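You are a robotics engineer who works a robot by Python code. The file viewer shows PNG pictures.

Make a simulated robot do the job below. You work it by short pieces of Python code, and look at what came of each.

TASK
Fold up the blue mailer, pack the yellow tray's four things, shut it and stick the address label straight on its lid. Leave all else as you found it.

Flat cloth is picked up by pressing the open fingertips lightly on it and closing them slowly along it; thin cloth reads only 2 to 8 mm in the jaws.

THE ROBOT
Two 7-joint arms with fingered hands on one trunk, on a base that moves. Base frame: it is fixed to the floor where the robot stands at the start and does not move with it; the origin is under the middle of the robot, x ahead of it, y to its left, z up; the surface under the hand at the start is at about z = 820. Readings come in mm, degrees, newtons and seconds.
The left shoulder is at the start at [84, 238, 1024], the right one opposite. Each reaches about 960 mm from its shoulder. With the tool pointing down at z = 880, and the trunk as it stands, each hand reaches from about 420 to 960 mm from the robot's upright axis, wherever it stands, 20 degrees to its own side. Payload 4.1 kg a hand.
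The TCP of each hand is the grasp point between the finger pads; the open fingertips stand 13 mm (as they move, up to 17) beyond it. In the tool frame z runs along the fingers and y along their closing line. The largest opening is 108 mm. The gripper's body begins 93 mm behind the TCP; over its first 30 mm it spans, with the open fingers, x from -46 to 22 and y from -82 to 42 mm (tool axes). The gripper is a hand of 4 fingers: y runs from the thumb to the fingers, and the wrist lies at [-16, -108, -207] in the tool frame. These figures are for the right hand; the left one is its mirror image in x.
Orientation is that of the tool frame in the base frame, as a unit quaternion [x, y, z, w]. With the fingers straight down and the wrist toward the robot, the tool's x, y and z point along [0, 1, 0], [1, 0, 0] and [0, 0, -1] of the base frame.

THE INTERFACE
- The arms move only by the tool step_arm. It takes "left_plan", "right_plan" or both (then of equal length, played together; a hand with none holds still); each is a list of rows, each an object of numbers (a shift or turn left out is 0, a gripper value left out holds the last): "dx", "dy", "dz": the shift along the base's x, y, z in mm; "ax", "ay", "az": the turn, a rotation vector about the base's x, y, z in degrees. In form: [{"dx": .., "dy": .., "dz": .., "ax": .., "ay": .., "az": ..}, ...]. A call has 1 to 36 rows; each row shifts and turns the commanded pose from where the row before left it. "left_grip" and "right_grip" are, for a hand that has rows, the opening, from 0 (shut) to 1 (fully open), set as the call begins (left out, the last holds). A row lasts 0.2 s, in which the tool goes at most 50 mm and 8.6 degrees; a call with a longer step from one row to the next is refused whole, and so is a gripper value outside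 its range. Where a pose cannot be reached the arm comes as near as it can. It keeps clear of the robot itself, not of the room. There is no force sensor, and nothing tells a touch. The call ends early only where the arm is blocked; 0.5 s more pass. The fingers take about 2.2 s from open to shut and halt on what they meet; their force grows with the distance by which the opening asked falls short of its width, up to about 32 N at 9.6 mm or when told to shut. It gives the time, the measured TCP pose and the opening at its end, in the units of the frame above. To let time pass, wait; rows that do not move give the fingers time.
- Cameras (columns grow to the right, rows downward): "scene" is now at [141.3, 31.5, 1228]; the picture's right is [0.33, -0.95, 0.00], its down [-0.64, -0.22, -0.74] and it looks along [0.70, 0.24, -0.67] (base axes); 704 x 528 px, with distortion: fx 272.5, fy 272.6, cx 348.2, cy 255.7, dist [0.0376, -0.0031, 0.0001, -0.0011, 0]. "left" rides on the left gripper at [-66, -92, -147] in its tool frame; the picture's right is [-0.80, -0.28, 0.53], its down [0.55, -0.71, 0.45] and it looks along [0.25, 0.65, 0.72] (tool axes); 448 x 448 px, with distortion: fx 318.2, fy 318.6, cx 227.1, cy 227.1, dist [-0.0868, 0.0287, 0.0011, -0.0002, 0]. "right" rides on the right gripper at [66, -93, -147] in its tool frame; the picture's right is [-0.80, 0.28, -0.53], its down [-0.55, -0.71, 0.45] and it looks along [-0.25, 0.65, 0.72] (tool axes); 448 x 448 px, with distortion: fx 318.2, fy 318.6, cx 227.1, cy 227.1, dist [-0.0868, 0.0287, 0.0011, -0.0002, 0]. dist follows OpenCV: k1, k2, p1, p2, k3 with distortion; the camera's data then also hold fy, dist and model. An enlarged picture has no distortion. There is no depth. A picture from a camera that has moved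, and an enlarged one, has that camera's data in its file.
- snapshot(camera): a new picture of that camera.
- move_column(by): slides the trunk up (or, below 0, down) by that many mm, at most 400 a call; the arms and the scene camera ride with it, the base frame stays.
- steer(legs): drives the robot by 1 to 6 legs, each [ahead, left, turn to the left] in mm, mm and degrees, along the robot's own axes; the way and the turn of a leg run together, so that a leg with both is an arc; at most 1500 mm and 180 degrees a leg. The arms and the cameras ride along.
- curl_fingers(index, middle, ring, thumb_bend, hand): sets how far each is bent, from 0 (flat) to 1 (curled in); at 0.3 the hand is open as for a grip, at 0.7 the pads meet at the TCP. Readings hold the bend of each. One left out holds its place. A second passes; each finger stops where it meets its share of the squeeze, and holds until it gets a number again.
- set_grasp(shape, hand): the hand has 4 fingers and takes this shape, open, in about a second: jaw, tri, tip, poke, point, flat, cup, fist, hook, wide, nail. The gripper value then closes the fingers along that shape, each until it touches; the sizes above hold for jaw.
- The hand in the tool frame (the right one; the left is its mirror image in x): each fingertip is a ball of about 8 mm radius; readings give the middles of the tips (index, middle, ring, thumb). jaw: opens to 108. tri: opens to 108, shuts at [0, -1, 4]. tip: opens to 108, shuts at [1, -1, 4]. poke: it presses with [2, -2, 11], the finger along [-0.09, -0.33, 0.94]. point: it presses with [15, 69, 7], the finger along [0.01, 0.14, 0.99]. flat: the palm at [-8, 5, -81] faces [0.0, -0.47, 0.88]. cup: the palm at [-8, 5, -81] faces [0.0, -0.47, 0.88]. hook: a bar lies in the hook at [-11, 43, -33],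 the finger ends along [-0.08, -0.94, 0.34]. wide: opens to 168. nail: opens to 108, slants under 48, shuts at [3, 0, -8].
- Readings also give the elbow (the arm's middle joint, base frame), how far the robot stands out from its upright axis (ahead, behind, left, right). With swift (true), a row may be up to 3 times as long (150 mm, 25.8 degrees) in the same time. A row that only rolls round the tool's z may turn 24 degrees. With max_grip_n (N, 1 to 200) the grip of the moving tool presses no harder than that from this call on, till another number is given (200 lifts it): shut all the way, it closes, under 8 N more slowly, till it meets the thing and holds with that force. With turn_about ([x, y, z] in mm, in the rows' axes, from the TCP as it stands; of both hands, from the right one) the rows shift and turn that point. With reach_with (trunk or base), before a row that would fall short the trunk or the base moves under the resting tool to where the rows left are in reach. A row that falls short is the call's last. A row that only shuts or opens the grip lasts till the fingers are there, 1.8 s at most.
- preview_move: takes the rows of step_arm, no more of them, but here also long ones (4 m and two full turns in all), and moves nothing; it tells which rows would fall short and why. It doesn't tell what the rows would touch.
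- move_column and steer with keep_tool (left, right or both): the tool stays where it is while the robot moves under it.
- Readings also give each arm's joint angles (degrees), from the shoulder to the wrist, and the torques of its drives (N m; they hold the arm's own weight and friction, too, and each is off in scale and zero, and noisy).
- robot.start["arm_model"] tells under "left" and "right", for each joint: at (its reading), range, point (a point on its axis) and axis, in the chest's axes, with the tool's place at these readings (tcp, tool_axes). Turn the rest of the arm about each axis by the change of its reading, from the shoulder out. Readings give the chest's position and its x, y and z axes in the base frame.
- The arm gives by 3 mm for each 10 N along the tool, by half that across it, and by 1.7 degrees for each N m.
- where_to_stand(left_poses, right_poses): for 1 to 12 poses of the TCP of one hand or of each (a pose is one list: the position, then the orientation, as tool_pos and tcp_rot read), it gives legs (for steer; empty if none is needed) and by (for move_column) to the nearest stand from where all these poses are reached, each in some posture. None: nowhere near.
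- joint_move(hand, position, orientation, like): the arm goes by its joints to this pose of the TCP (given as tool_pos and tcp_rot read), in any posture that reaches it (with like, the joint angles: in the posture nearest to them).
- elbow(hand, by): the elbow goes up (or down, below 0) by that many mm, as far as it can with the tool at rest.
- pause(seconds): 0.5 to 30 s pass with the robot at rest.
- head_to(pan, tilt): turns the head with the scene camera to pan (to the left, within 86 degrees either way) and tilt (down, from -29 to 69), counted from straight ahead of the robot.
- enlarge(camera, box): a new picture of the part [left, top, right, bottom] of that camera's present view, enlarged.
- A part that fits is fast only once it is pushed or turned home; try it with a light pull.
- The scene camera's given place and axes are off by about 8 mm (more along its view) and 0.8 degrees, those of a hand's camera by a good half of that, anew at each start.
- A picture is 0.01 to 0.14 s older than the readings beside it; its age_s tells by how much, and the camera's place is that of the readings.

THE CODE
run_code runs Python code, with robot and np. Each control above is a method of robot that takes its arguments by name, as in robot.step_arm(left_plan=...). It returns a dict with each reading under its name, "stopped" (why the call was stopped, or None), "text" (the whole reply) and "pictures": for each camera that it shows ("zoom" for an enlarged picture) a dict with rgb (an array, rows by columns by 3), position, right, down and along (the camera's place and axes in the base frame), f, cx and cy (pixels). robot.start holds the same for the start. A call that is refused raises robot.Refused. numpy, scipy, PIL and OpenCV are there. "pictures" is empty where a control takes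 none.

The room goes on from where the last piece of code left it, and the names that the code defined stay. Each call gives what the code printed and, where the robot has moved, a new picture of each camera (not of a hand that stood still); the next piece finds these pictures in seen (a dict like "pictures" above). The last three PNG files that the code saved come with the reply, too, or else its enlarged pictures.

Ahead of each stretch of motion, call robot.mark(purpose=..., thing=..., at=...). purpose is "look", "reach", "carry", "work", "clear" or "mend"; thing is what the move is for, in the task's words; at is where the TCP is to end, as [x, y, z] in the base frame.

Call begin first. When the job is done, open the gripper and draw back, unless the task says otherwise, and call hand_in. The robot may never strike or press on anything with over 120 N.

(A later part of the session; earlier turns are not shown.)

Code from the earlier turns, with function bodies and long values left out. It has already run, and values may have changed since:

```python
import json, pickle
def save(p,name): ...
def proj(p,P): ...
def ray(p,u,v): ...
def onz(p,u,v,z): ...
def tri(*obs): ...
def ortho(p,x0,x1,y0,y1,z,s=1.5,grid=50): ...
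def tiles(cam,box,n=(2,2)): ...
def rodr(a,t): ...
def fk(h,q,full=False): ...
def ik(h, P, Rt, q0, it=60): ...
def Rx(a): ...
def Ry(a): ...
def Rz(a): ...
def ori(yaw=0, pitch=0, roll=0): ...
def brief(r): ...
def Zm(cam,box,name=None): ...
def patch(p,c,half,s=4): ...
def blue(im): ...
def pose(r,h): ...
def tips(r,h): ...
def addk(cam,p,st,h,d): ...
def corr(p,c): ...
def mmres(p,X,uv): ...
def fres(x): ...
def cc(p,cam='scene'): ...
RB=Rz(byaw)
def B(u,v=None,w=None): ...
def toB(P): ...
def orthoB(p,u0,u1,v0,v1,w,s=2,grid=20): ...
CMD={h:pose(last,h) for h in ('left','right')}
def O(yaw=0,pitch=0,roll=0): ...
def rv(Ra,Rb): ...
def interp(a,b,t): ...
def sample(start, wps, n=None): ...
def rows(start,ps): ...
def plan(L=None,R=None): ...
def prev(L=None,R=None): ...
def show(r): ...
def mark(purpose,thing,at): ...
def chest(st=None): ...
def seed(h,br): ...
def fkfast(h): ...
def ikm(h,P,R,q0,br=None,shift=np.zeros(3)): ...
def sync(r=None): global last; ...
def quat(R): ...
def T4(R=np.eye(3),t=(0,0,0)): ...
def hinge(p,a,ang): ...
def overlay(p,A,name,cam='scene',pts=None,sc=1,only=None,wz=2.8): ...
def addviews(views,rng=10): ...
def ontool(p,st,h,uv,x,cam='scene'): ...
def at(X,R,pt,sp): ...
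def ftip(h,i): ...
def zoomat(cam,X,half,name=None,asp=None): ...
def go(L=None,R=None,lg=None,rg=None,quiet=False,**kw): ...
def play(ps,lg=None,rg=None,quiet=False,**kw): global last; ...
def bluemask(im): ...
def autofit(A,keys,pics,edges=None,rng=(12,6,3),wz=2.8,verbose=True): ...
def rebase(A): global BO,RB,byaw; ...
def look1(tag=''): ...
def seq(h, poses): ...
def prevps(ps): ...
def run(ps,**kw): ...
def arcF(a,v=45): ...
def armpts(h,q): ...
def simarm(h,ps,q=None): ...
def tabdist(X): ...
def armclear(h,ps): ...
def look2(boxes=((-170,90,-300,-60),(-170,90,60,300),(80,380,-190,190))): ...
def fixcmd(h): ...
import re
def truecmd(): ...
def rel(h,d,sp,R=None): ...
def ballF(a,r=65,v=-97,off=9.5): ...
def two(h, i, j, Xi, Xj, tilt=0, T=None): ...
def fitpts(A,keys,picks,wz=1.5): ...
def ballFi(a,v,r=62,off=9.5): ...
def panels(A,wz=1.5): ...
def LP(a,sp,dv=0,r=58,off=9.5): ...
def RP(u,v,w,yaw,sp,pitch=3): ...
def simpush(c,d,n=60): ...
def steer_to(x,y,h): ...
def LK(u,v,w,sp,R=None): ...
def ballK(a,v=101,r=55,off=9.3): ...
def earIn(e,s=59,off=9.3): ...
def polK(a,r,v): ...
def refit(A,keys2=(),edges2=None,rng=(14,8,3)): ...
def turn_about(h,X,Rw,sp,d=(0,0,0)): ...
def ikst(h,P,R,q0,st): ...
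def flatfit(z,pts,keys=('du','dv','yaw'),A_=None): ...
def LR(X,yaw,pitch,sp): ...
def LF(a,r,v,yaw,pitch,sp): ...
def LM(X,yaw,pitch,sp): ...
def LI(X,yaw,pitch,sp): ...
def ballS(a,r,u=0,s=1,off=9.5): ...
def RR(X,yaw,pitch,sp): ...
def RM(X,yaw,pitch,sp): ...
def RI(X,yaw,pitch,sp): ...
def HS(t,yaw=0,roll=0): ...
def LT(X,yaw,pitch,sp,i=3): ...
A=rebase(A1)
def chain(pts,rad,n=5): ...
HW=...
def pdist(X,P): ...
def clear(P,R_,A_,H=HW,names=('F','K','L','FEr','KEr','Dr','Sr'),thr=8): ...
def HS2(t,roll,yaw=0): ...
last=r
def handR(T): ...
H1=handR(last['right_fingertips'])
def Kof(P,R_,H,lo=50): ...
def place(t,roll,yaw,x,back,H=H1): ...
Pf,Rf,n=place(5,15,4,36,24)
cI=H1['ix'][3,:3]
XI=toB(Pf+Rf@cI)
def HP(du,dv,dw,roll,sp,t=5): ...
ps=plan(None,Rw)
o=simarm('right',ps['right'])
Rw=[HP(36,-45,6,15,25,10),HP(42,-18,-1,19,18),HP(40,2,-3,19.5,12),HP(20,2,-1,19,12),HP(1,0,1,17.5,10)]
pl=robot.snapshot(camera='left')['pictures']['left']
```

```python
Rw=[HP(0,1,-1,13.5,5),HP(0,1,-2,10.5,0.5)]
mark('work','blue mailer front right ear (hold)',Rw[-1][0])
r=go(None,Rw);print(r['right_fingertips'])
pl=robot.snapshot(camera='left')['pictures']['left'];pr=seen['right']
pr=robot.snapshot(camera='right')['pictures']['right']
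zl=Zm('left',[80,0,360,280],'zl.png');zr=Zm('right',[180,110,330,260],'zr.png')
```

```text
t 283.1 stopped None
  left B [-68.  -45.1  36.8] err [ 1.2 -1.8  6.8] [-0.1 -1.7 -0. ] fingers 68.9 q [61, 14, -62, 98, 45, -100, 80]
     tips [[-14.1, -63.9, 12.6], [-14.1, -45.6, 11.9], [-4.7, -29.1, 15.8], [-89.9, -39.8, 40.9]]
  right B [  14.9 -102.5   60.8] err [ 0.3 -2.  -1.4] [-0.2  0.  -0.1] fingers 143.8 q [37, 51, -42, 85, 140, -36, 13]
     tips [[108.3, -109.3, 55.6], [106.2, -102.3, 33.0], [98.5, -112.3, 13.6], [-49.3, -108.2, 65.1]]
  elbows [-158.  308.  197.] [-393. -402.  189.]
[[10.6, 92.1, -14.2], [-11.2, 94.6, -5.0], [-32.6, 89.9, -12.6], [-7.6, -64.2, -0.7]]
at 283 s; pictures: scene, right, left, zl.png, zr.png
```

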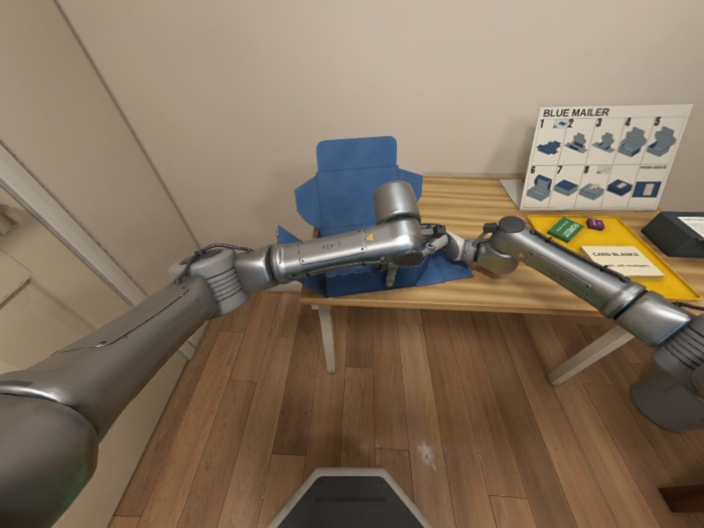

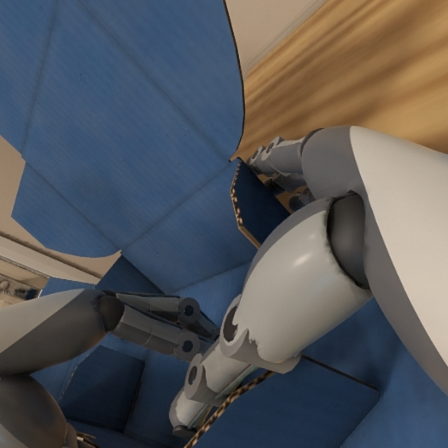

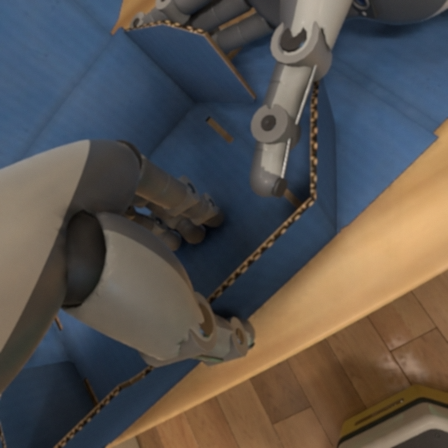

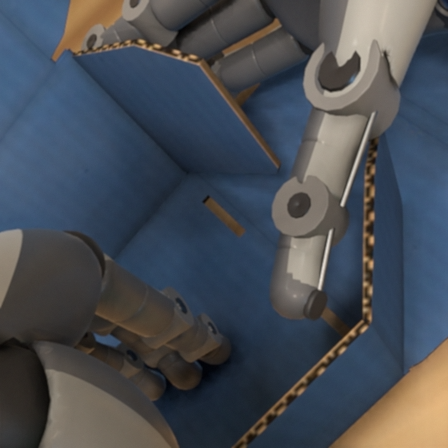

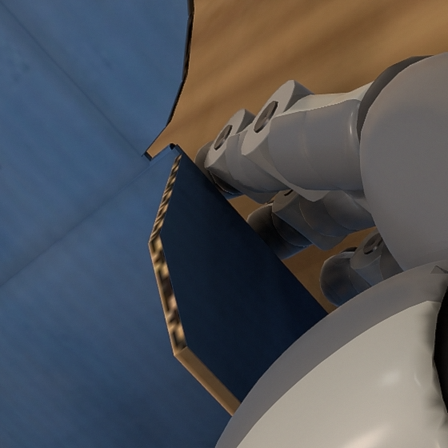

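```python
A1=fitpts({**A,'FEr':36,'K':72},['F','FEr','K','KEr'],[(zl,'left','F',1,(367,321)),(zl,'left','K',1,(72,52)),(zl,'left','KEr',3,(203,62)),(zl,'left','KEr',1,(279,169)),(zl,'left','FEr',4,(373,165))]);A=A1
def handW(ix,mi,rg):
    H=handR([ix,mi,rg,(0,0,0)]);H['th']=HW['th'];return H
Hc=handW((12.2,103.3,-27.1),(-12.3,94.7,-10.3),(-33.4,98.4,-21.2));Hf=handW((13.1,104.1,-27),(-11.3,114.8,-21),(-35.6,105.3,-26.1))
def placeT(t,roll,yaw,v,back,H):
    R_=HS2(t,roll,yaw);E=np.array([-76.5,v,79.]);S=H['th'];s=np.linalg.norm(S[:,:3]-S[0,:3],axis=1);c=np.array([np.interp(back,s,S[:,j]) for j in range(4)])
    d=RB.T@R_@(S[0,:3]-S[8,:3]);n=np.cross(d,[0,1,0]);n/=np.linalg.norm(n)*np.sign(n[2])
    return B(E+n*c[3])-R_@c[:3],R_,n
for H,nm in((Hf,'flat'),):
  for t,roll,yaw,v in [(30,12,0,-100),(40,12,0,-100),(40,12,-4,-100),(40,14,-4,-100),(50,12,-4,-100),(50,14,-6,-100),(60,12,-6,-100),(45,16,-4,-100)]:
    P,R_,n=placeT(t,roll,yaw,v,7,H);K=Kof(P,R_,H,56)
    print(nm,(t,roll,yaw),'TCP',toB(P).round(),'n',n.round(2),{k:toB(P+R_@H[k][0,:3]).round().tolist() for k in ('th','ix','mi','rg')},'K',K)
    print('    ',[(a,b,float(c),d,e) for a,b,c,d,e in clear(P,R_,{**A,'F':90,'FEr':45,'K':K or 90,'L':2},H,names=('K','L','Dr','FEr'),thr=2)])
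```

```text
{'F': 91.3, 'FEr': 42.0, 'K': 72.2, 'KEr': 65.9} [-2.5  1.6 -3.1  0.8  0.2 -0.3  0.6  0.8  0.3  2.1]
flat (30, 12, 0) TCP [  1. -79.  68.] n [-0.32 -0.    0.95] {'th': [-86.0, -98.0, 85.0], 'ix': [108.0, -95.0, 70.0], 'mi': [113.0, -103.0, 44.0], 'rg': [100.0, -119.0, 28.0]} K 90.0
     [('ix', 'K', 0.1, [76.0, -112.0, 79.0], [0.7, -0.29, 0.65]), ('ix', 'Dr', -9.9, [76.0, -122.0, 91.0], [-1.0, -0.02, -0.03])]
flat (40, 12, 0) TCP [ -0. -79.  64.] n [-0.35 -0.    0.94] {'th': [-86.0, -99.0, 85.0], 'ix': [107.0, -92.0, 69.0], 'mi': [113.0, -103.0, 45.0], 'rg': [100.0, -122.0, 32.0]} K 88.5
     [('ix', 'K', 0.0, [79.0, -110.0, 79.0], [0.52, 0.0, 0.85]), ('ix', 'L', -3.1, [78.0, -105.0, 88.0], [0.76, -0.65, 0.01]), ('ix', 'Dr', -10.3, [79.0, -114.0, 92.0], [1.0, 0.02, 0.01]), ('mi', 'Dr', 2.0, [79.0, -123.0, 88.0], [-0.31, -0.59, -0.74])]
flat (40, 12, -4) TCP [  1. -85.  64.] n [-0.35 -0.    0.94] {'th': [-86.0, -98.0, 85.0], 'ix': [107.0, -105.0, 69.0], 'mi': [112.0, -116.0, 45.0], 'rg': [98.0, -135.0, 32.0]} K 87.0
     [('ix', 'K', 0.1, [81.0, -112.0, 79.0], [0.75, -0.48, 0.46]), ('ix', 'Dr', -9.4, [81.0, -123.0, 90.0], [-1.0, -0.02, 0.02])]
flat (40, 14, -4) TCP [  0. -85.  61.] n [-0.32 -0.    0.95] {'th': [-86.0, -98.0, 85.0], 'ix': [107.0, -105.0, 63.0], 'mi': [111.0, -116.0, 38.0], 'rg': [97.0, -135.0, 26.0]} K 89.0
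     [('ix', 'K', 0.1, [78.0, -112.0, 79.0], [0.75, -0.65, 0.1]), ('ix', 'Dr', -8.6, [78.0, -124.0, 88.0], [-0.16, -0.61, -0.77])]
flat (50, 12, -4) TCP [ -0. -86.  60.] n [-0.37 -0.    0.93] {'th': [-86.0, -99.0, 85.0], 'ix': [107.0, -101.0, 67.0], 'mi': [112.0, -116.0, 45.0], 'rg': [99.0, -137.0, 36.0]} K 88.5
     [('ix', 'K', 0.4, [79.0, -112.0, 79.0], [0.7, -0.09, 0.71]), ('ix', 'L', 0.8, [78.0, -105.0, 89.0], [0.44, -0.9, 0.0]), ('ix', 'Dr', -9.9, [79.0, -118.0, 94.0], [-1.0, -0.02, -0.01])]
flat (50, 14, -6) TCP [ -0. -89.  58.] n [-0.34 -0.    0.94] {'th': [-86.0, -99.0, 85.0], 'ix': [106.0, -108.0, 61.0], 'mi': [110.0, -123.0, 39.0], 'rg': [96.0, -144.0, 29.0]} K 89.0
     [('ix', 'K', 0.1, [78.0, -112.0, 79.0], [0.74, -0.65, 0.17]), ('ix', 'Dr', -10.2, [78.0, -124.0, 88.0], [-1.0, -0.02, -0.02])]
flat (60, 12, -6) TCP [ -1. -91.  57.] n [-0.37 -0.    0.93] {'th': [-86.0, -99.0, 85.0], 'ix': [107.0, -105.0, 65.0], 'mi': [112.0, -123.0, 46.0], 'rg': [98.0, -146.0, 40.0]} K 88.5
     [('ix', 'K', 0.2, [79.0, -112.0, 79.0], [0.71, -0.08, 0.7]), ('ix', 'L', 0.3, [78.0, -105.0, 89.0], [0.46, -0.89, 0.0]), ('ix', 'Dr', -10.0, [79.0, -117.0, 94.0], [-1.0, -0.02, -0.01]), ('mi', 'Dr', -0.1, [79.0, -131.0, 94.0], [-0.52, -0.53, -0.67])]
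flat (45, 16, -4) TCP [ -1. -86.  57.] n [-0.3  -0.    0.95] {'th': [-86.0, -99.0, 85.0], 'ix': [106.0, -103.0, 55.0], 'mi': [109.0, -116.0, 32.0], 'rg': [95.0, -136.0, 21.0]} K 92.5
     [('ix', 'K', 0.2, [73.0, -112.0, 79.0], [0.73, -0.68, 0.07]), ('ix', 'Dr', -9.0, [73.0, -124.0, 88.0], [0.36, -0.59, -0.73])]
at 283 s; pictures: none, as the robot has not moved
```

```python
for H,nm in((Hc,'curl0'),(Hf,'flat')):
  for t,roll,yaw,v in [(5,11,0,-100),(12,11,0,-100),(12,11,-4,-100),(12,13,-3,-100),(20,11,-3,-100),(20,13,-5,-100),(12,9,-4,-100)]:
    P,R_,n=placeT(t,roll,yaw,v,7,H);K=Kof(P,R_,H,56)
    print(nm,(t,roll,yaw),'TCP',toB(P).round(),'n',n.round(2),{k:toB(P+R_@H[k][0,:3]).round().tolist() for k in ('th','ix','mi','rg')},'K',K)
    print('    ',[(a,b,float(c),d,e) for a,b,c,d,e in clear(P,R_,{**A,'F':90,'FEr':45,'K':K or 90,'L':2},H,names=('K','L','Dr','FEr'),thr=1.5)])
```

```text
curl0 (5, 11, 0) TCP [  4. -80.  78.] n [-0.18 -0.    0.98] {'th': [-84.0, -97.0, 87.0], 'ix': [108.0, -105.0, 73.0], 'mi': [95.0, -91.0, 49.0], 'rg': [95.0, -104.0, 29.0]} K None
     [('ix', 'Dr', 0.8, [77.0, -124.0, 88.0], [0.28, -0.6, -0.75]), ('mi', 'K', -8.3, [76.0, -112.0, 56.0], [0.65, -0.76, 0.0]), ('rg', 'K', -3.4, [76.0, -112.0, 34.0], [0.72, -0.69, 0.0])]
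curl0 (12, 11, 0) TCP [  3. -79.  76.] n [-0.24 -0.    0.97] {'th': [-85.0, -97.0, 86.0], 'ix': [108.0, -103.0, 73.0], 'mi': [94.0, -91.0, 48.0], 'rg': [94.0, -107.0, 29.0]} K None
     [('ix', 'Dr', -3.4, [77.0, -126.0, 90.0], [0.08, -0.62, -0.78]), ('mi', 'K', -8.3, [76.0, -112.0, 57.0], [0.57, -0.82, 0.0]), ('rg', 'K', -1.4, [76.0, -112.0, 36.0], [0.55, -0.83, 0.0])]
curl0 (12, 11, -4) TCP [  4. -85.  76.] n [-0.24 -0.    0.97] {'th': [-85.0, -97.0, 86.0], 'ix': [107.0, -116.0, 73.0], 'mi': [94.0, -104.0, 48.0], 'rg': [93.0, -119.0, 29.0]} K 93.5
     [('mi', 'K', 0.2, [73.0, -112.0, 54.0], [0.79, -0.62, 0.05])]
curl0 (12, 13, -3) TCP [  4. -83.  73.] n [-0.21 -0.    0.98] {'th': [-84.0, -97.0, 86.0], 'ix': [107.0, -113.0, 67.0], 'mi': [93.0, -100.0, 42.0], 'rg': [92.0, -115.0, 23.0]} K 97.5
     [('mi', 'K', 0.2, [70.0, -112.0, 49.0], [0.77, -0.63, 0.1])]
curl0 (20, 11, -3) TCP [  3. -83.  73.] n [-0.29 -0.    0.96] {'th': [-85.0, -97.0, 86.0], 'ix': [107.0, -110.0, 73.0], 'mi': [94.0, -101.0, 47.0], 'rg': [93.0, -119.0, 30.0]} K 95.5
     [('ix', 'Dr', -3.3, [67.0, -136.0, 98.0], [0.01, -0.62, -0.79]), ('mi', 'K', 0.1, [71.0, -112.0, 56.0], [0.76, -0.65, 0.07])]
curl0 (20, 13, -5) TCP [  3. -86.  70.] n [-0.26 -0.    0.97] {'th': [-85.0, -97.0, 86.0], 'ix': [106.0, -116.0, 67.0], 'mi': [92.0, -107.0, 41.0], 'rg': [91.0, -125.0, 24.0]} K 92.5
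     [('mi', 'K', 0.0, [74.0, -112.0, 48.0], [0.78, -0.63, 0.03])]
curl0 (12, 9, -4) TCP [  4. -85.  79.] n [-0.28 -0.    0.96] {'th': [-85.0, -97.0, 86.0], 'ix': [107.0, -116.0, 80.0], 'mi': [95.0, -104.0, 54.0], 'rg': [95.0, -119.0, 35.0]} K 92.5
     [('ix', 'Dr', -0.8, [72.0, -135.0, 97.0], [0.21, -0.61, -0.76]), ('mi', 'K', 0.3, [74.0, -112.0, 60.0], [0.79, -0.62, 0.03])]
flat (5, 11, 0) TCP [  4. -80.  78.] n [-0.18 -0.    0.98] {'th': [-84.0, -97.0, 87.0], 'ix': [109.0, -105.0, 74.0], 'mi': [115.0, -101.0, 47.0], 'rg': [101.0, -109.0, 26.0]} K 83.5
     [('ix', 'K', 0.1, [85.0, -112.0, 78.0], [0.64, -0.76, -0.07]), ('ix', 'Dr', -2.4, [86.0, -121.0, 85.0], [-0.01, -0.54, -0.84]), ('rg', 'K', 0.7, [80.0, -112.0, 32.0], [0.6, -0.8, -0.07])]
flat (12, 11, 0) TCP [  3. -79.  76.] n [-0.24 -0.    0.97] {'th': [-85.0, -97.0, 86.0], 'ix': [109.0, -103.0, 74.0], 'mi': [114.0, -102.0, 47.0], 'rg': [101.0, -112.0, 27.0]} K 86.0
     [('ix', 'K', 0.1, [82.0, -112.0, 79.0], [0.68, -0.71, 0.18]), ('ix', 'Dr', -5.4, [82.0, -122.0, 86.0], [0.16, -0.61, -0.78])]
flat (12, 11, -4) TCP [  4. -85.  76.] n [-0.24 -0.    0.97] {'th': [-85.0, -97.0, 86.0], 'ix': [108.0, -116.0, 74.0], 'mi': [114.0, -115.0, 47.0], 'rg': [99.0, -124.0, 27.0]} K 76.0
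     [('ix', 'K', 0.4, [95.0, -112.0, 77.0], [0.66, -0.74, -0.08]), ('ix', 'Dr', -3.1, [97.0, -121.0, 83.0], [-0.14, -0.54, -0.83])]
flat (12, 13, -3) TCP [  4. -83.  73.] n [-0.21 -0.    0.98] {'th': [-84.0, -97.0, 86.0], 'ix': [108.0, -112.0, 68.0], 'mi': [113.0, -112.0, 41.0], 'rg': [98.0, -121.0, 21.0]} K 77.5
     [('ix', 'K', 0.0, [92.0, -112.0, 72.0], [0.71, -0.68, -0.16])]
flat (20, 11, -3) TCP [  3. -83.  73.] n [-0.29 -0.    0.96] {'th': [-85.0, -97.0, 86.0], 'ix': [108.0, -109.0, 74.0], 'mi': [114.0, -112.0, 47.0], 'rg': [100.0, -125.0, 29.0]} K 82.0
     [('ix', 'K', 0.3, [87.0, -112.0, 78.0], [0.61, -0.76, 0.21]), ('ix', 'Dr', -6.0, [88.0, -122.0, 86.0], [-0.14, -0.62, -0.77])]
flat (20, 13, -5) TCP [  3. -86.  70.] n [-0.26 -0.    0.97] {'th': [-85.0, -97.0, 86.0], 'ix': [107.0, -116.0, 68.0], 'mi': [112.0, -119.0, 41.0], 'rg': [97.0, -131.0, 22.0]} K 57.0
     [('ix', 'K', 0.9, [116.0, -112.0, 62.0], [-0.8, -0.3, 0.52]), ('mi', 'K', 0.0, [105.0, -112.0, 45.0], [0.39, -0.89, -0.25])]
flat (12, 9, -4) TCP [  4. -85.  79.] n [-0.28 -0.    0.96] {'th': [-85.0, -97.0, 86.0], 'ix': [108.0, -116.0, 80.0], 'mi': [115.0, -115.0, 54.0], 'rg': [101.0, -124.0, 33.0]} K 73.0
     [('ix', 'K', 0.0, [99.0, -112.0, 76.0], [0.6, -0.55, 0.58]), ('ix', 'Dr', -9.0, [101.0, -120.0, 82.0], [0.97, 0.02, -0.26])]
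at 283 s; pictures: none, as the robot has not moved
```

```python
Pf,Rf,n=placeT(13,13,-3,-99,8,Hf);print(toB(Pf).round(1),Kof(Pf,Rf,Hf,56))
for d,roll in [((6,-8,7),14),((8,-6,7),14),((10,-6,8),14),((4,-8,8),13.5)]:
    P=Pf+RB@np.array(d,float);R_=HS2(13,roll,-3)
    print(d,roll,[Kof(P,R_,H,56) for H in (H1,Hc,Hf)],{k:toB(P+R_@Hf[k][0,:3]).round().tolist() for k in ('th','ix','mi','rg')},toB(P+R_@H1['th'][0,:3]).round())
    print('    ',[(a,b,float(c)) for a,b,c,d,e in clear(P,R_,{**A,'K':Kof(P,R_,H1,56) or 90},H1,thr=3)])
```

```text
[  2.8 -81.6  72.5] 80.5
(6, -8, 7) 14 [np.float64(91.0), np.float64(85.5), np.float64(56.0)] {'th': [-79.0, -103.0, 95.0], 'ix': [113.0, -118.0, 73.0], 'mi': [117.0, -118.0, 46.0], 'rg': [102.0, -128.0, 26.0]} [-56. -87.  87.]
     [('ix', 'Dr', 0.1), ('mi', 'K', 2.0), ('mi', 'KEr', 2.0), ('rg', 'K', 0.0), ('rg', 'KEr', 0.0)]
(8, -6, 7) 14 [np.float64(90.5), np.float64(85.0), np.float64(69.0)] {'th': [-77.0, -101.0, 95.0], 'ix': [115.0, -116.0, 73.0], 'mi': [119.0, -116.0, 46.0], 'rg': [104.0, -126.0, 26.0]} [-54. -85.  87.]
     [('ix', 'Dr', -0.7), ('mi', 'K', 2.0), ('mi', 'KEr', 2.0), ('rg', 'K', 0.2), ('rg', 'KEr', 0.2)]
(10, -6, 8) 14 [np.float64(87.0), np.float64(83.0), np.float64(67.0)] {'th': [-75.0, -101.0, 96.0], 'ix': [117.0, -116.0, 74.0], 'mi': [121.0, -116.0, 47.0], 'rg': [106.0, -126.0, 27.0]} [-52. -85.  88.]
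     [('ix', 'K', 2.6), ('ix', 'Dr', -2.6), ('mi', 'K', 0.9), ('mi', 'KEr', 0.9), ('rg', 'K', 0.1), ('rg', 'KEr', 0.1)]
(4, -8, 8) 13.5 [np.float64(94.0), np.float64(87.5), np.float64(58.0)] {'th': [-81.0, -103.0, 95.0], 'ix': [111.0, -118.0, 74.0], 'mi': [116.0, -118.0, 48.0], 'rg': [101.0, -128.0, 28.0]} [-58. -87.  87.]
     [('ix', 'Dr', -0.4), ('mi', 'K', 3.0), ('mi', 'KEr', 3.0), ('rg', 'K', 0.1), ('rg', 'KEr', 0.1)]
at 283 s; pictures: none, as the robot has not moved
```

```python
Pm=Pf+RB@np.array([11,-4,6.]);Rm=HS2(13,13.5,-3);print([Kof(Pm,Rm,H,56) for H in (H1,Hc,Hf)])
Rw=[(B(17,-98,74),HS2(9,13.5,1),8),(Pm,Rm,7)]
mark('mend','blue mailer front wall (new hold)',Pf)
r=go(None,Rw,quiet=True)
r=robot.curl_fingers(index=0,middle=0,ring=0,thumb_bend=0,hand='right');last=r;show(r);print(r['right_bend'],r['right_fingertips'])
pl=robot.snapshot(camera='left')['pictures']['left'];pr=robot.snapshot(camera='right')['pictures']['right']
zl=Zm('left',[80,0,360,280],'zl.png');zr=Zm('right',[180,110,330,260],'zr.png')
```

```text
[np.float64(87.5), np.float64(84.0), np.float64(68.5)]
t 285.9 stopped None
  left B [-67.8 -45.1  36.8] err [ 1.4 -1.9  6.8] [ 0.  -1.6  0.1] fingers 69.0 q [61, 14, -62, 98, 45, -100, 80]
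     tips [[-13.9, -63.9, 12.5], [-14.0, -45.6, 11.9], [-4.5, -29.1, 15.8], [-89.8, -39.9, 40.9]]
  right B [ 13.3 -86.5  77. ] err [-0.5 -0.8 -1.5] [0.3 0.4 0.1] fingers 175.3 q [48, 60, -62, 99, 134, -15, 28]
     tips [[118.0, -114.9, 69.9], [121.0, -115.1, 42.0], [107.1, -124.2, 23.9], [-69.4, -93.1, 90.1]]
[0.0, 0.0, 0.0, 0.03] [[13.0, 104.6, -26.7], [-12.8, 114.2, -21.0], [-35.2, 105.5, -25.9], [-9.2, -83.0, -8.9]]
at 286 s; pictures: scene, right, zl.png, zr.png
```

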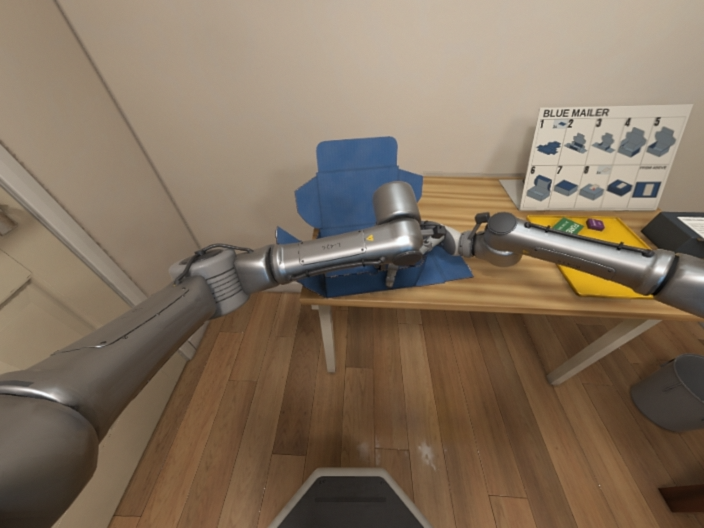

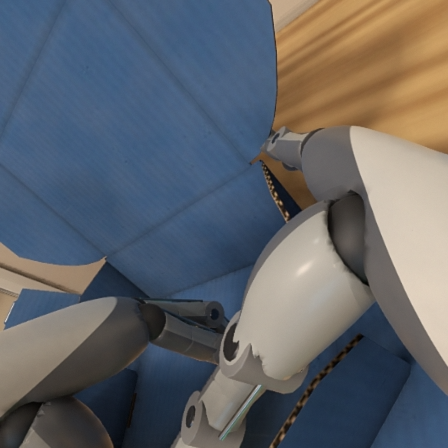

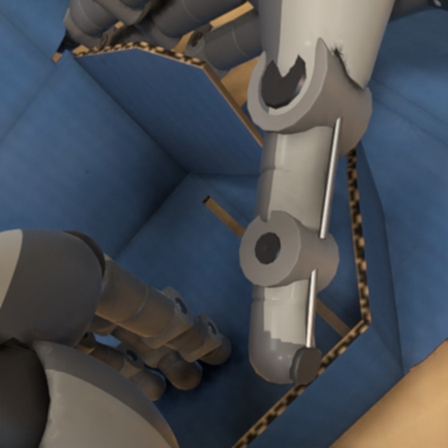

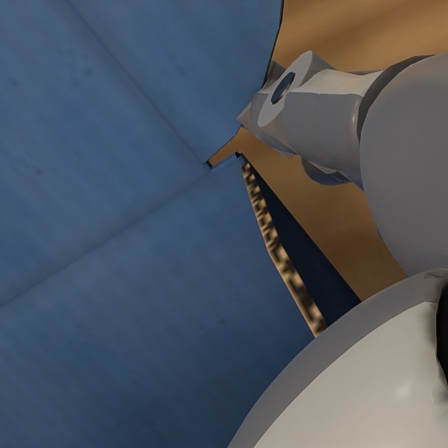

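```python
def nowtips(h):
    t=robot.preview_move(**{h+'_plan':[dict(dx=0.0)]})['text'];m=re.search(h+r' fingertips at the last pose[^\[]*(\[\[.*\]\])',t);T=np.array(json.loads(m.group(1)));P,R_=CMD[h];return (T-P)@R_
print(nowtips('right').round(1))
pr=robot.snapshot(camera='right')['pictures']['right'];zr2=Zm('right',[130,280,298,448],'zr2.png')
P,R_=pose(last,'right')
A1=fitpts({**A,'FEr':45,'K':72},['F','FEr','K','KEr'],[(zl,'left','F',1,(367,321)),(zl,'left','K',1,(72,54)),(zl,'left','KEr',3,(203,64)),(zl,'left','FEr',4,(353,165)),(zr,'right','K',1,(238,153))]);A=A1
overlay(zl,A,'l.png','left',pts=tips(last,'right'),sc=1.5)
```

```text
[[ 13.  106.2 -27.6]
 [-12.  114.6 -21.6]
 [-35.3 106.2 -26.5]
 [-10.3 -82.   -9.8]]
{'F': 91.1, 'FEr': 49.7, 'K': 73.1, 'KEr': 67.8} [-1.6  0.6 -2.4 -2.1  0.8  0.5  0.5  1.9 -1.1 -0.6]
at 286 s; pictures: scene, zr2.png, l.png
```

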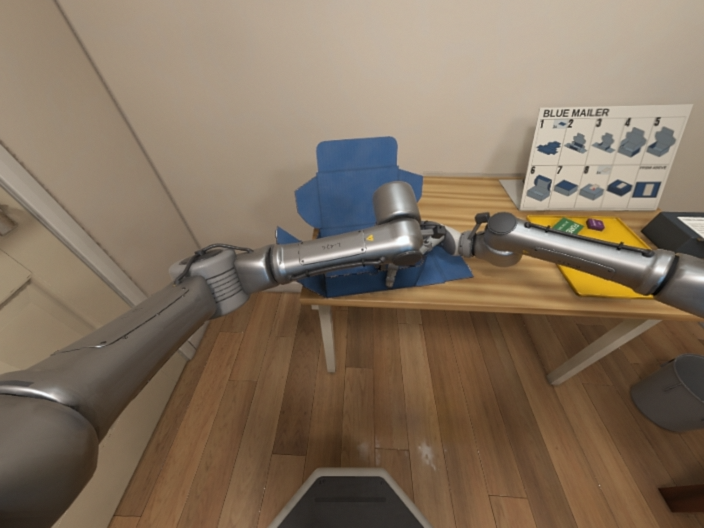

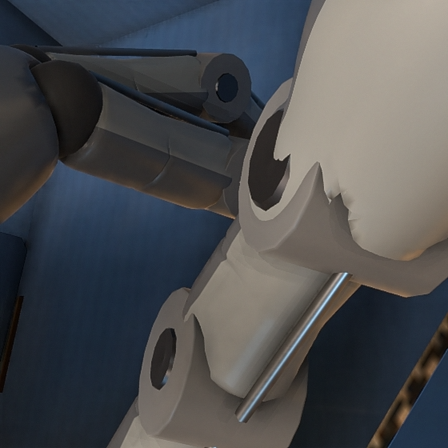

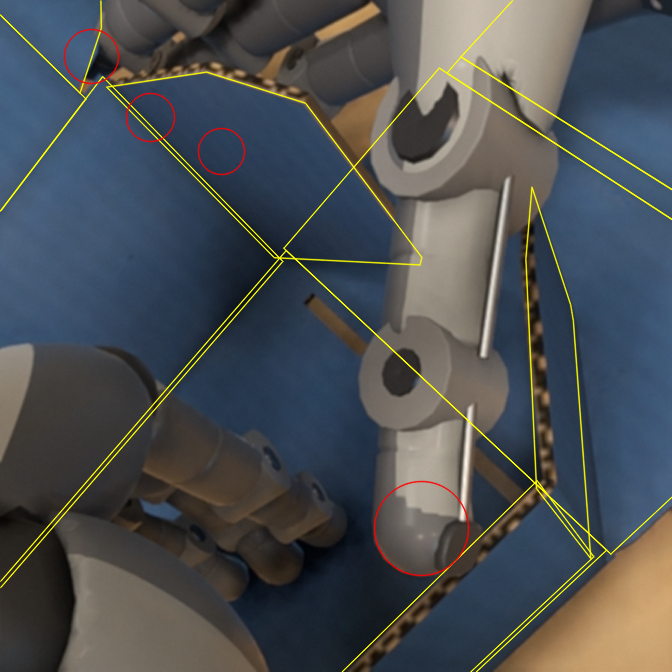

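```python
T=np.array(last['right_fingertips']);Xi=toB(CMD['right'][0]+CMD['right'][1]@T[0]);print(Xi.round(1))
def HI_(d,roll,sp): return at(B(Xi+np.array(d,float)),HS2(13,roll,-3),T[0],sp)
Rw=[HI_((-13,0,-1),14,7),HI_((-13,0,-3),12,4),HI_((-12.5,0,-4),10.3,3)]
for w in Rw: print(toB(w[0]+T@w[1].T).round(1).tolist())
mark('work','blue mailer front and back walls (hold upright)',Rw[-1][0])
r=go(None,Rw);print(r['right_fingertips'])
pl=robot.snapshot(camera='left')['pictures']['left'];pr=robot.snapshot(camera='right')['pictures']['right']
zl=Zm('left',[80,0,360,280],'zl.png');zr=Zm('right',[180,110,330,260],'zr.png')
```

```text
[ 118.5 -114.2   72.2]
[[105.5, -114.2, 71.2], [108.4, -114.6, 43.2], [94.5, -123.7, 25.2], [-81.8, -92.0, 91.7]]
[[105.5, -114.2, 69.2], [109.4, -114.7, 41.4], [96.1, -123.8, 22.9], [-82.4, -92.0, 83.1]]
[[106.0, -114.2, 68.2], [110.7, -114.7, 40.5], [98.0, -123.9, 21.6], [-82.2, -92.0, 76.5]]
t 287.4 stopped None
  left B [-68.4 -44.8  37. ] err [ 0.8 -1.5  7. ] [-0.1 -1.7 -0.1] fingers 68.4 q [61, 14, -62, 98, 45, -100, 80]
     tips [[-14.5, -63.7, 12.8], [-12.7, -45.3, 12.0], [-5.1, -28.9, 16.0], [-90.4, -39.5, 41.1]]
  right B [  1.9 -86.5  73.8] err [ 0.8 -0.9  5.3] [-0.   1.6 -0.3] fingers 175.4 q [46, 61, -61, 101, 133, -13, 27]
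     tips [[106.4, -116.5, 69.3], [110.5, -116.3, 42.6], [97.1, -125.4, 24.2], [-84.1, -94.0, 83.7]]
  elbows [-158.  308.  197.] [-387. -435.  257.]
[[11.7, 104.7, -27.2], [-12.8, 114.2, -21.0], [-35.2, 105.5, -25.9], [-10.6, -85.6, -10.4]]
at 287 s; pictures: scene, right, zl.png, zr.png
```

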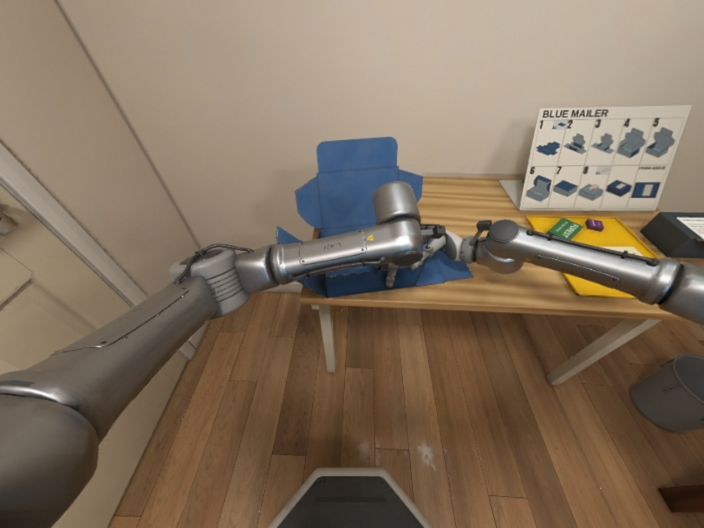

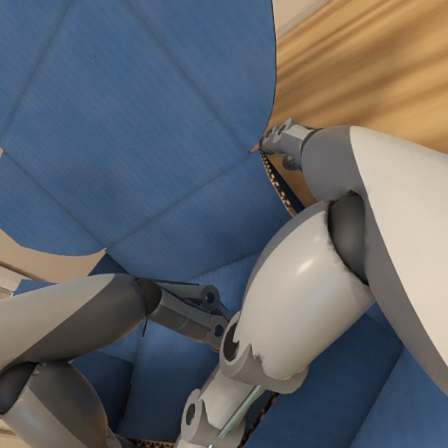

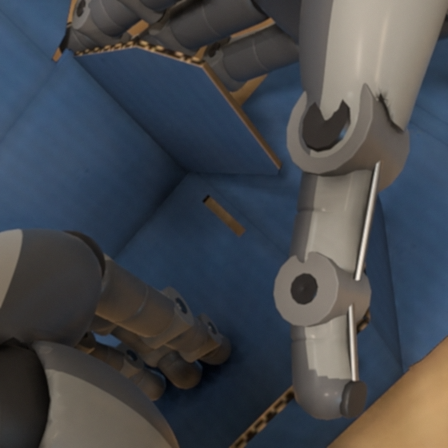

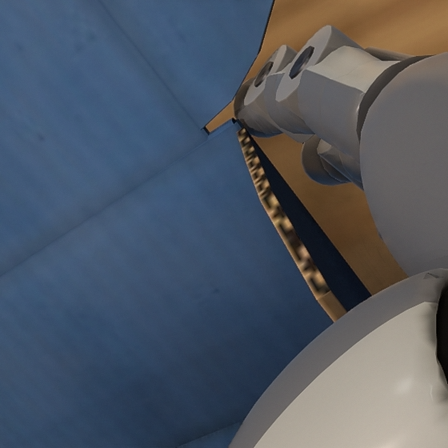

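```python
def jawT(w,h='left'):   # tip centres for an opening w (mm)
    f=np.clip(w/108,0,1);T=np.array([[9,8+53*f,4],[-10,8+54*f,4],[-28,8+54*f,0],[1-8*f,-9-52*f,3-f]],float)
    if h=='left': T[:,0]*=-1
    return T
def rollpt(S,th,r=55,off=9.5):
    a=np.radians(S);Tc=np.array([116+77.5*np.cos(a),1.5+77.5*np.sin(a)]);b=a+np.radians(th/2);I=Tc+6.5*np.array([np.cos(b),np.sin(b)]);c=a+np.radians(th)
    return I+r*np.array([np.cos(c),np.sin(c)])+off*np.array([np.sin(c),-np.cos(c)])
T56=jawT(56)
def LJ(v,h,p,sp,u=-10,yaw=-90,T=T56): return at(B(u,v,h),O(yaw,p),T[1],sp)
Lw=[rel('left',(-2,0,25),12),rel('left',(-2,5,70),25),LJ(40,135,-10,36,-20,-40),LJ(140,170,5,40,-15,-70),LJ(245,160,28,36,-10,-88),LJ(258,115,50,25),LJ(232,92,58,18)]
ps=plan(Lw,None);o=simarm('left',ps['left']);print(np.array([q for q,_ in o]).round()[::3],armclear('left',ps['left'])[0])
for P,R_ in ps['left'][::2]: print(toB(P+T56@R_.T).round()[[1,3]].tolist())
print(prev(Lw,None)[1][:200])
```

```text
[[ 72.  20. -74.  98.  58. -89.  88.]
 [ 88.  26. -85. 103.  73. -79.  94.]
 [ 87.  41. -86. 118.  64. -69.  76.]
 [ 79.  59. -80. 127.  62. -54.  49.]
 [ 71.  75. -74. 127.  86. -33.   4.]
 [ 33.  69. -27. 110. 126. -53. -54.]
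 [ 17.  37.   4.  95. 121. -78. -66.]] 273
[[-37.0, -40.0, 25.0], [-103.0, -33.0, 53.0]]
[[-38.0, -37.0, 60.0], [-104.0, -31.0, 88.0]]
[[-32.0, -15.0, 97.0], [-98.0, 2.0, 122.0]]
[[-23.0, 23.0, 123.0], [-85.0, 57.0, 141.0]]
[[-18.0, 65.0, 144.0], [-71.0, 114.0, 153.0]]
[[-15.0, 112.0, 160.0], [-55.0, 172.0, 161.0]]
[[-14.0, 162.0, 168.0], [-40.0, 229.0, 157.0]]
[[-11.0, 218.0, 162.0], [-26.0, 284.0, 137.0]]
[[-10.0, 249.0, 143.0], [-18.0, 308.0, 102.0]]
[[-10.0, 255.0, 113.0], [-17.0, 302.0, 58.0]]
[[-10.0, 232.0, 92.0], [-17.0, 271.0, 32.0]]
every row is in reach
left fingertips at the last pose, as now bent (base frame): [[226.0, 838.0, 933.0], [243.0, 844.0, 931.0], [258.0, 854.0, 936.0], [217.0, 881.0, 862.0]]
at 287 s; pictures: scene
```

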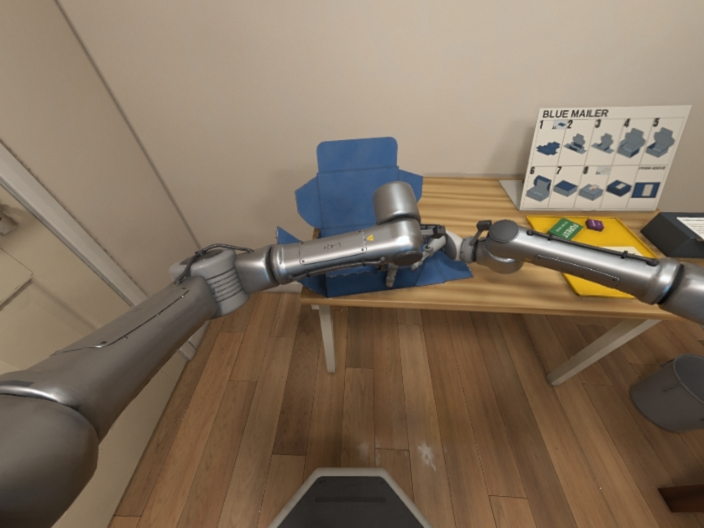

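```python
Lw=[rel('left',(-1,0,8),4),rel('left',(-2,0,25),14),rel('left',(-2,5,70),25),LJ(40,135,-10,36,-20,-40),LJ(100,158,-2,40,-17,-58)]
mark('clear','blue mailer front wall',Lw[-1][0])
r=go(Lw,None,lg=1.0)
z1=zoomat('scene',B(0,-20,50),90,'z1.png')
pr=robot.snapshot(camera='right')['pictures']['right'];save(pr,'r.png')
```

```text
t 291.0 stopped None
  left B [-43.2 126.5 162.3] err [ 1.2  1.4 -1. ] [-0.2  0.1  0.1] jaw 105.1 q [58, 51, -51, 128, 62, -74, 34]
     tips [[-17.1, 70.4, 157.3], [-1.3, 78.7, 154.6], [14.0, 88.7, 160.7], [-69.4, 182.1, 162.7]]
  right B [  2.1 -86.7  73.3] err [ 1.  -1.1  4.8] [-0.2  2.  -0.3] fingers 175.4 q [47, 61, -62, 101, 133, -13, 27]
     tips [[106.6, -116.7, 68.3], [110.6, -116.5, 41.6], [97.1, -125.7, 23.3], [-83.8, -94.3, 83.8]]
  elbows [-166.  543.  282.] [-389. -434.  262.]
at 291 s; pictures: scene, left, z1.png, r.png
```

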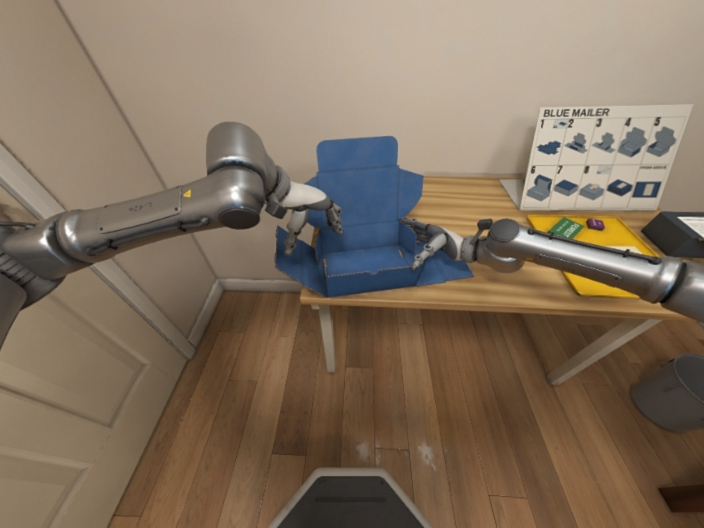

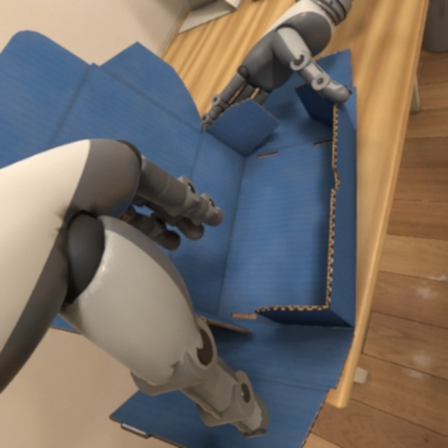

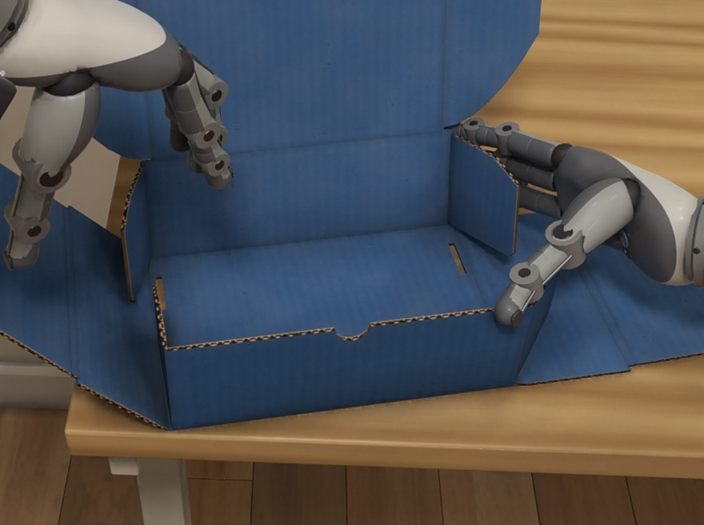

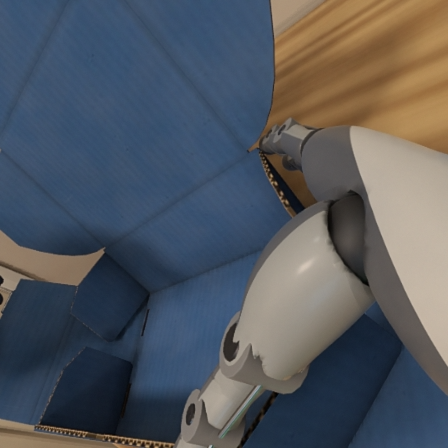

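```python
picks=[(z1,'scene','F',2,(167,348)),(z1,'scene','F',3,(170,428)),(z1,'scene','F',0,(515,383)),(z1,'scene','FEl',3,(157,279)),(z1,'scene','K',1,(452,133)),(z1,'scene','K',2,(143,160)),(z1,'scene','KEl',3,(124,232)),(z1,'scene','floor',1,(449,225)),(z1,'scene','floor',2,(153,258)),(z1,'scene','Sl',1,(77,383)),(z1,'scene','Sr',1,(630,370)),(z1,'scene','KEr',3,(519,185))]
A1=fitpts(A,['du','dv','yaw','F','FEl','K','KEl','KEr','Sl'],picks);A=rebase(A1)
Lw=[LJ(160,170,8,40,-15,-74),LJ(245,160,28,36,-10,-88),LJ(258,115,50,25),LJ(232,92,58,18)]
arc=[LJ(*rollpt(S,th),p,s) for S,th,p,s in [(50,0,58,12),(60,8,54,16),(70,17,47,16),(78,23,41,14),(84,28,36,10)]]
mark('reach','blue mailer left side wall',Lw[-1][0])
r=go(Lw,None,lg=0.52,quiet=True);print(r['left_fingertips'])
mark('work','blue mailer left side wall',arc[-1][0])
r=go(arc,None)
z1=zoomat('scene',B(0,20,70),100,'z1.png')
pr=robot.snapshot(camera='right')['pictures']['right'];save(pr,'r.png')
```

```text
{'du': -0.1, 'dv': -0.7, 'yaw': 0.0, 'F': 91.2, 'FEl': 90.1, 'K': 72.8, 'KEl': 75.9, 'KEr': 68.8, 'Sl': 48.8} [-0.5  0.3  2.4 -0.9 -1.7  0.4  0.2  1.6  0.6 -2.6 -0.3  0.5  0.  -0.7  2.9 -0.6 -3.7 -0.1 -0.  -0.  -0.1  0.3  0.4  1.2]
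[[-8.9, 35.7, 4.1], [9.9, 36.0, 4.2], [27.8, 36.0, 0.3], [2.9, -36.4, 3.3]]
t 296.2 stopped None
  left B [-19.4 144.1 122.7] err [0.6 1.2 1.1] [-0.2  0.2  0.2] jaw 56.0 q [38, 55, -36, 111, 116, -42, -49]
     tips [[-28.2, 112.8, 140.5], [-9.4, 112.6, 140.6], [8.6, 114.9, 143.7], [-16.7, 171.5, 98.5]]
  right B [  3.4 -86.4  72.6] err [ 2.3 -1.4  4.1] [-0.2  2.  -0.3] fingers 176.3 q [46, 61, -62, 101, 133, -13, 27]
     tips [[107.9, -116.4, 67.6], [111.8, -116.3, 40.9], [98.4, -125.4, 22.6], [-81.9, -94.3, 83.5]]
  elbows [-242.  603.  216.] [-389. -429.  261.]
at 296 s; pictures: scene, left, z1.png, r.png
```

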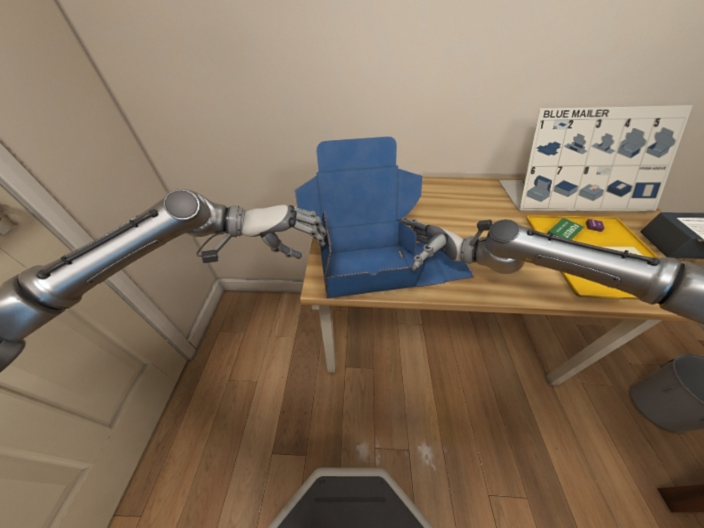

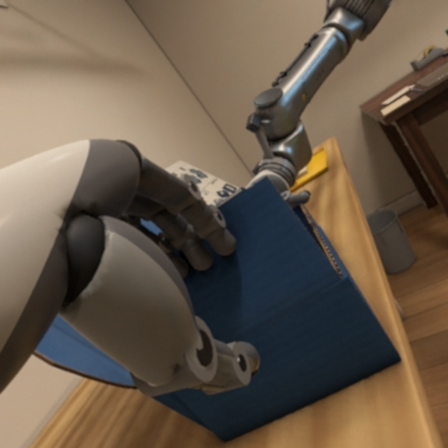

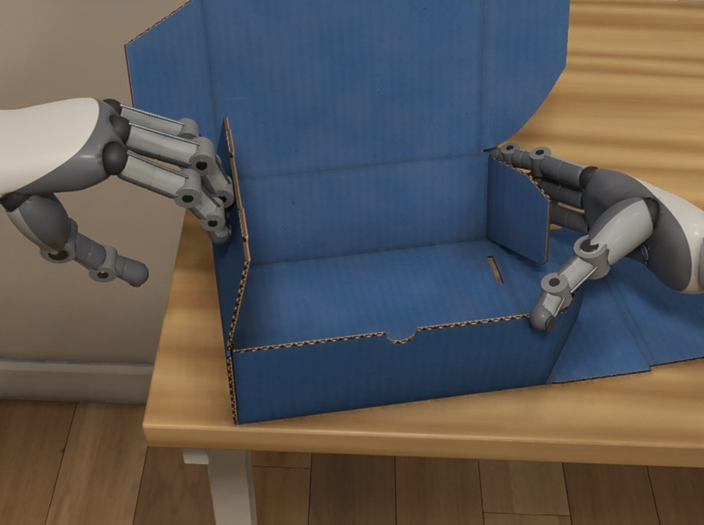

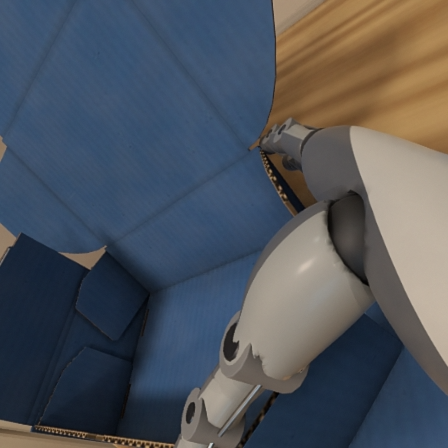

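```python
mark('work','blue mailer back wall (hold upright)',CMD['right'][0])
r=robot.curl_fingers(index=0.085,middle=0.07,hand='right');last=r;show(r);print(r['right_bend'],r['right_fingertips'])
z1=zoomat('scene',B(0,20,70),100,'z1.png')
pr=robot.snapshot(camera='right')['pictures']['right'];zr=Zm('right',[0,200,248,448],'zr.png')
```

```text
t 297.3 stopped None
  left B [-19.3 143.6 122.2] err [0.7 0.7 0.6] [0.1 0.2 0. ] jaw 55.9 q [38, 55, -36, 111, 116, -42, -48]
     tips [[-28.1, 112.2, 139.8], [-9.7, 111.7, 140.0], [8.6, 114.2, 143.0], [-16.5, 171.1, 98.2]]
  right B [  4.2 -87.6  72.5] err [ 3.1 -2.7  4. ] [-0.2  2.  -0.9] fingers 165.5 q [47, 61, -62, 101, 133, -13, 27]
     tips [[99.7, -108.4, 66.7], [102.4, -107.3, 42.6], [98.7, -127.6, 22.4], [-80.8, -92.7, 82.6]]
[0.06, 0.07, 0.0, 0.11] [[11.3, 95.7, -17.2], [-10.8, 103.4, -10.6], [-35.2, 105.5, -25.9], [-10.4, -84.7, -8.8]]
at 297 s; pictures: scene, right, z1.png, zr.png
```

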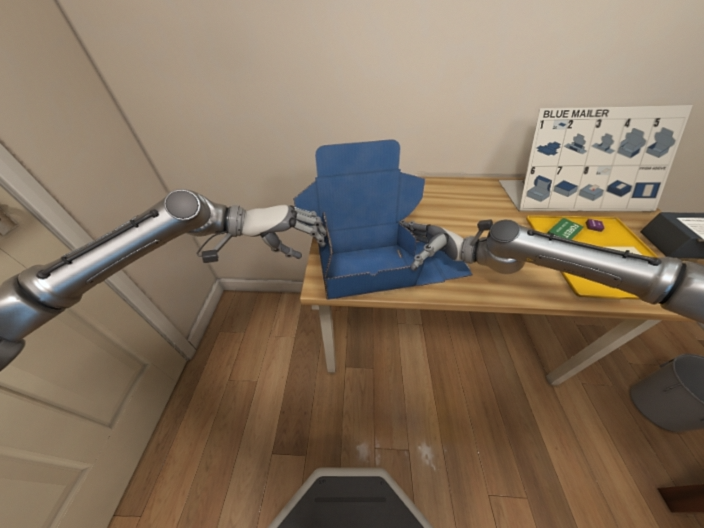

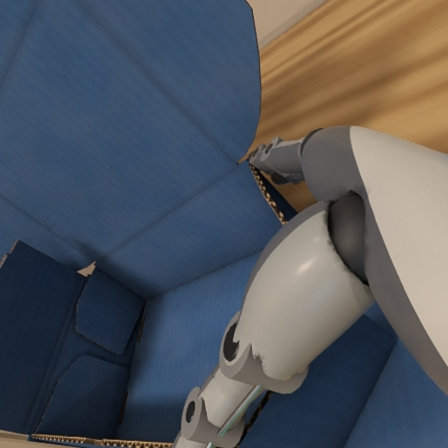

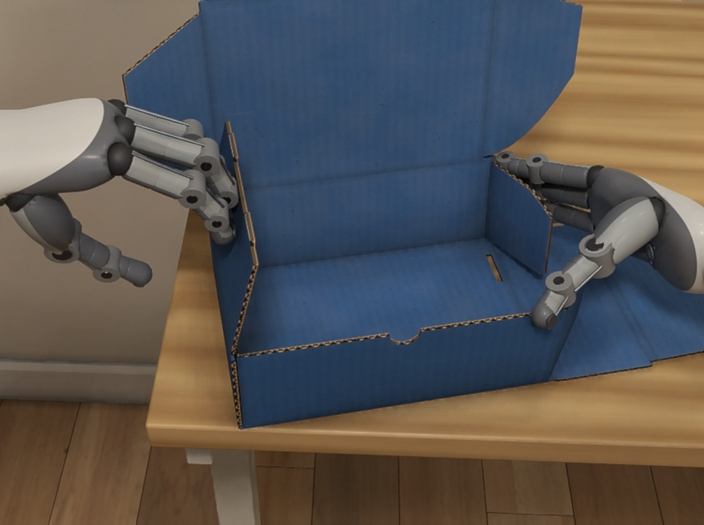

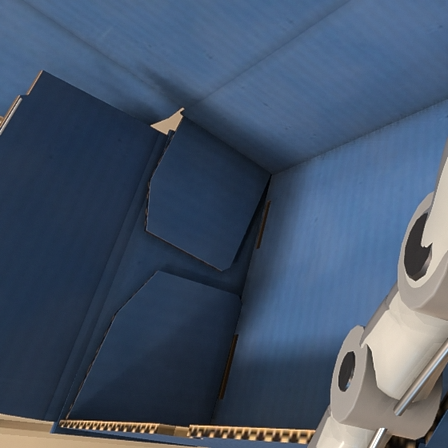

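```python
picks=[(z1,'scene','F',2,(238,356)),(z1,'scene','F',3,(243,427)),(z1,'scene','F',0,(550,380)),(z1,'scene','K',1,(494,160)),(z1,'scene','floor',1,(486,239)),(z1,'scene','Sr',1,(652,366)),(z1,'scene','KEr',3,(552,214)),(z1,'scene','Il',1,(256,268)),(z1,'scene','Il',2,(228,122)),(z1,'scene','Dl',5,(122,76)),
(zr,'right','K',2,(183,112)),(zr,'right','floor',2,(272,174)),(zr,'right','KEl',3,(146,231)),(zr,'right','KEl',1,(225,269)),(zr,'right','Il',2,(43,70))]
A1=fitpts({**A,'Sl':89,'Tl':8,'Il':8,'K':82,'KEl':88},['du','dv','yaw','F','K','KEl','KEr','Sl','Il','Dl'],picks)
overlay(z1,A1,'o1.png');overlay(zr,A1,'r.png','right',sc=1.5)
A=rebase(A1);print(toB(tips(last,'right')).round(1),toB(tips(last,'left')).round(1))
```

```text
{'du': -2.1, 'dv': 2.0, 'yaw': 1.8, 'F': 92.3, 'K': 79.2, 'KEl': 89.2, 'KEr': 68.4, 'Sl': 86.6, 'Il': 13.7, 'Dl': 29.1} [ 0.1 -0.   1.6  0.3 -1.4  0.6 -1.9 -1.8  2.6 -0.6  0.2  0.4  0.8  1.9  0.2 -1.3 -0.3  0.5 -0.9  1.3 -1.4 -1.  -0.3  1.  -2.1 -1.9  1.1 -0.3  0.2
  0.3]
[[  98.4 -113.5   66.7]
 [ 101.1 -112.5   42.6]
 [  96.8 -132.6   22.4]
 [ -81.6  -92.2   82.6]] [[-22.6 111.  139.8]
 [ -4.2 109.9 140. ]
 [ 14.2 111.8 143. ]
 [ -9.1 169.5  98.2]]
at 297 s; pictures: o1.png, r.png
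```

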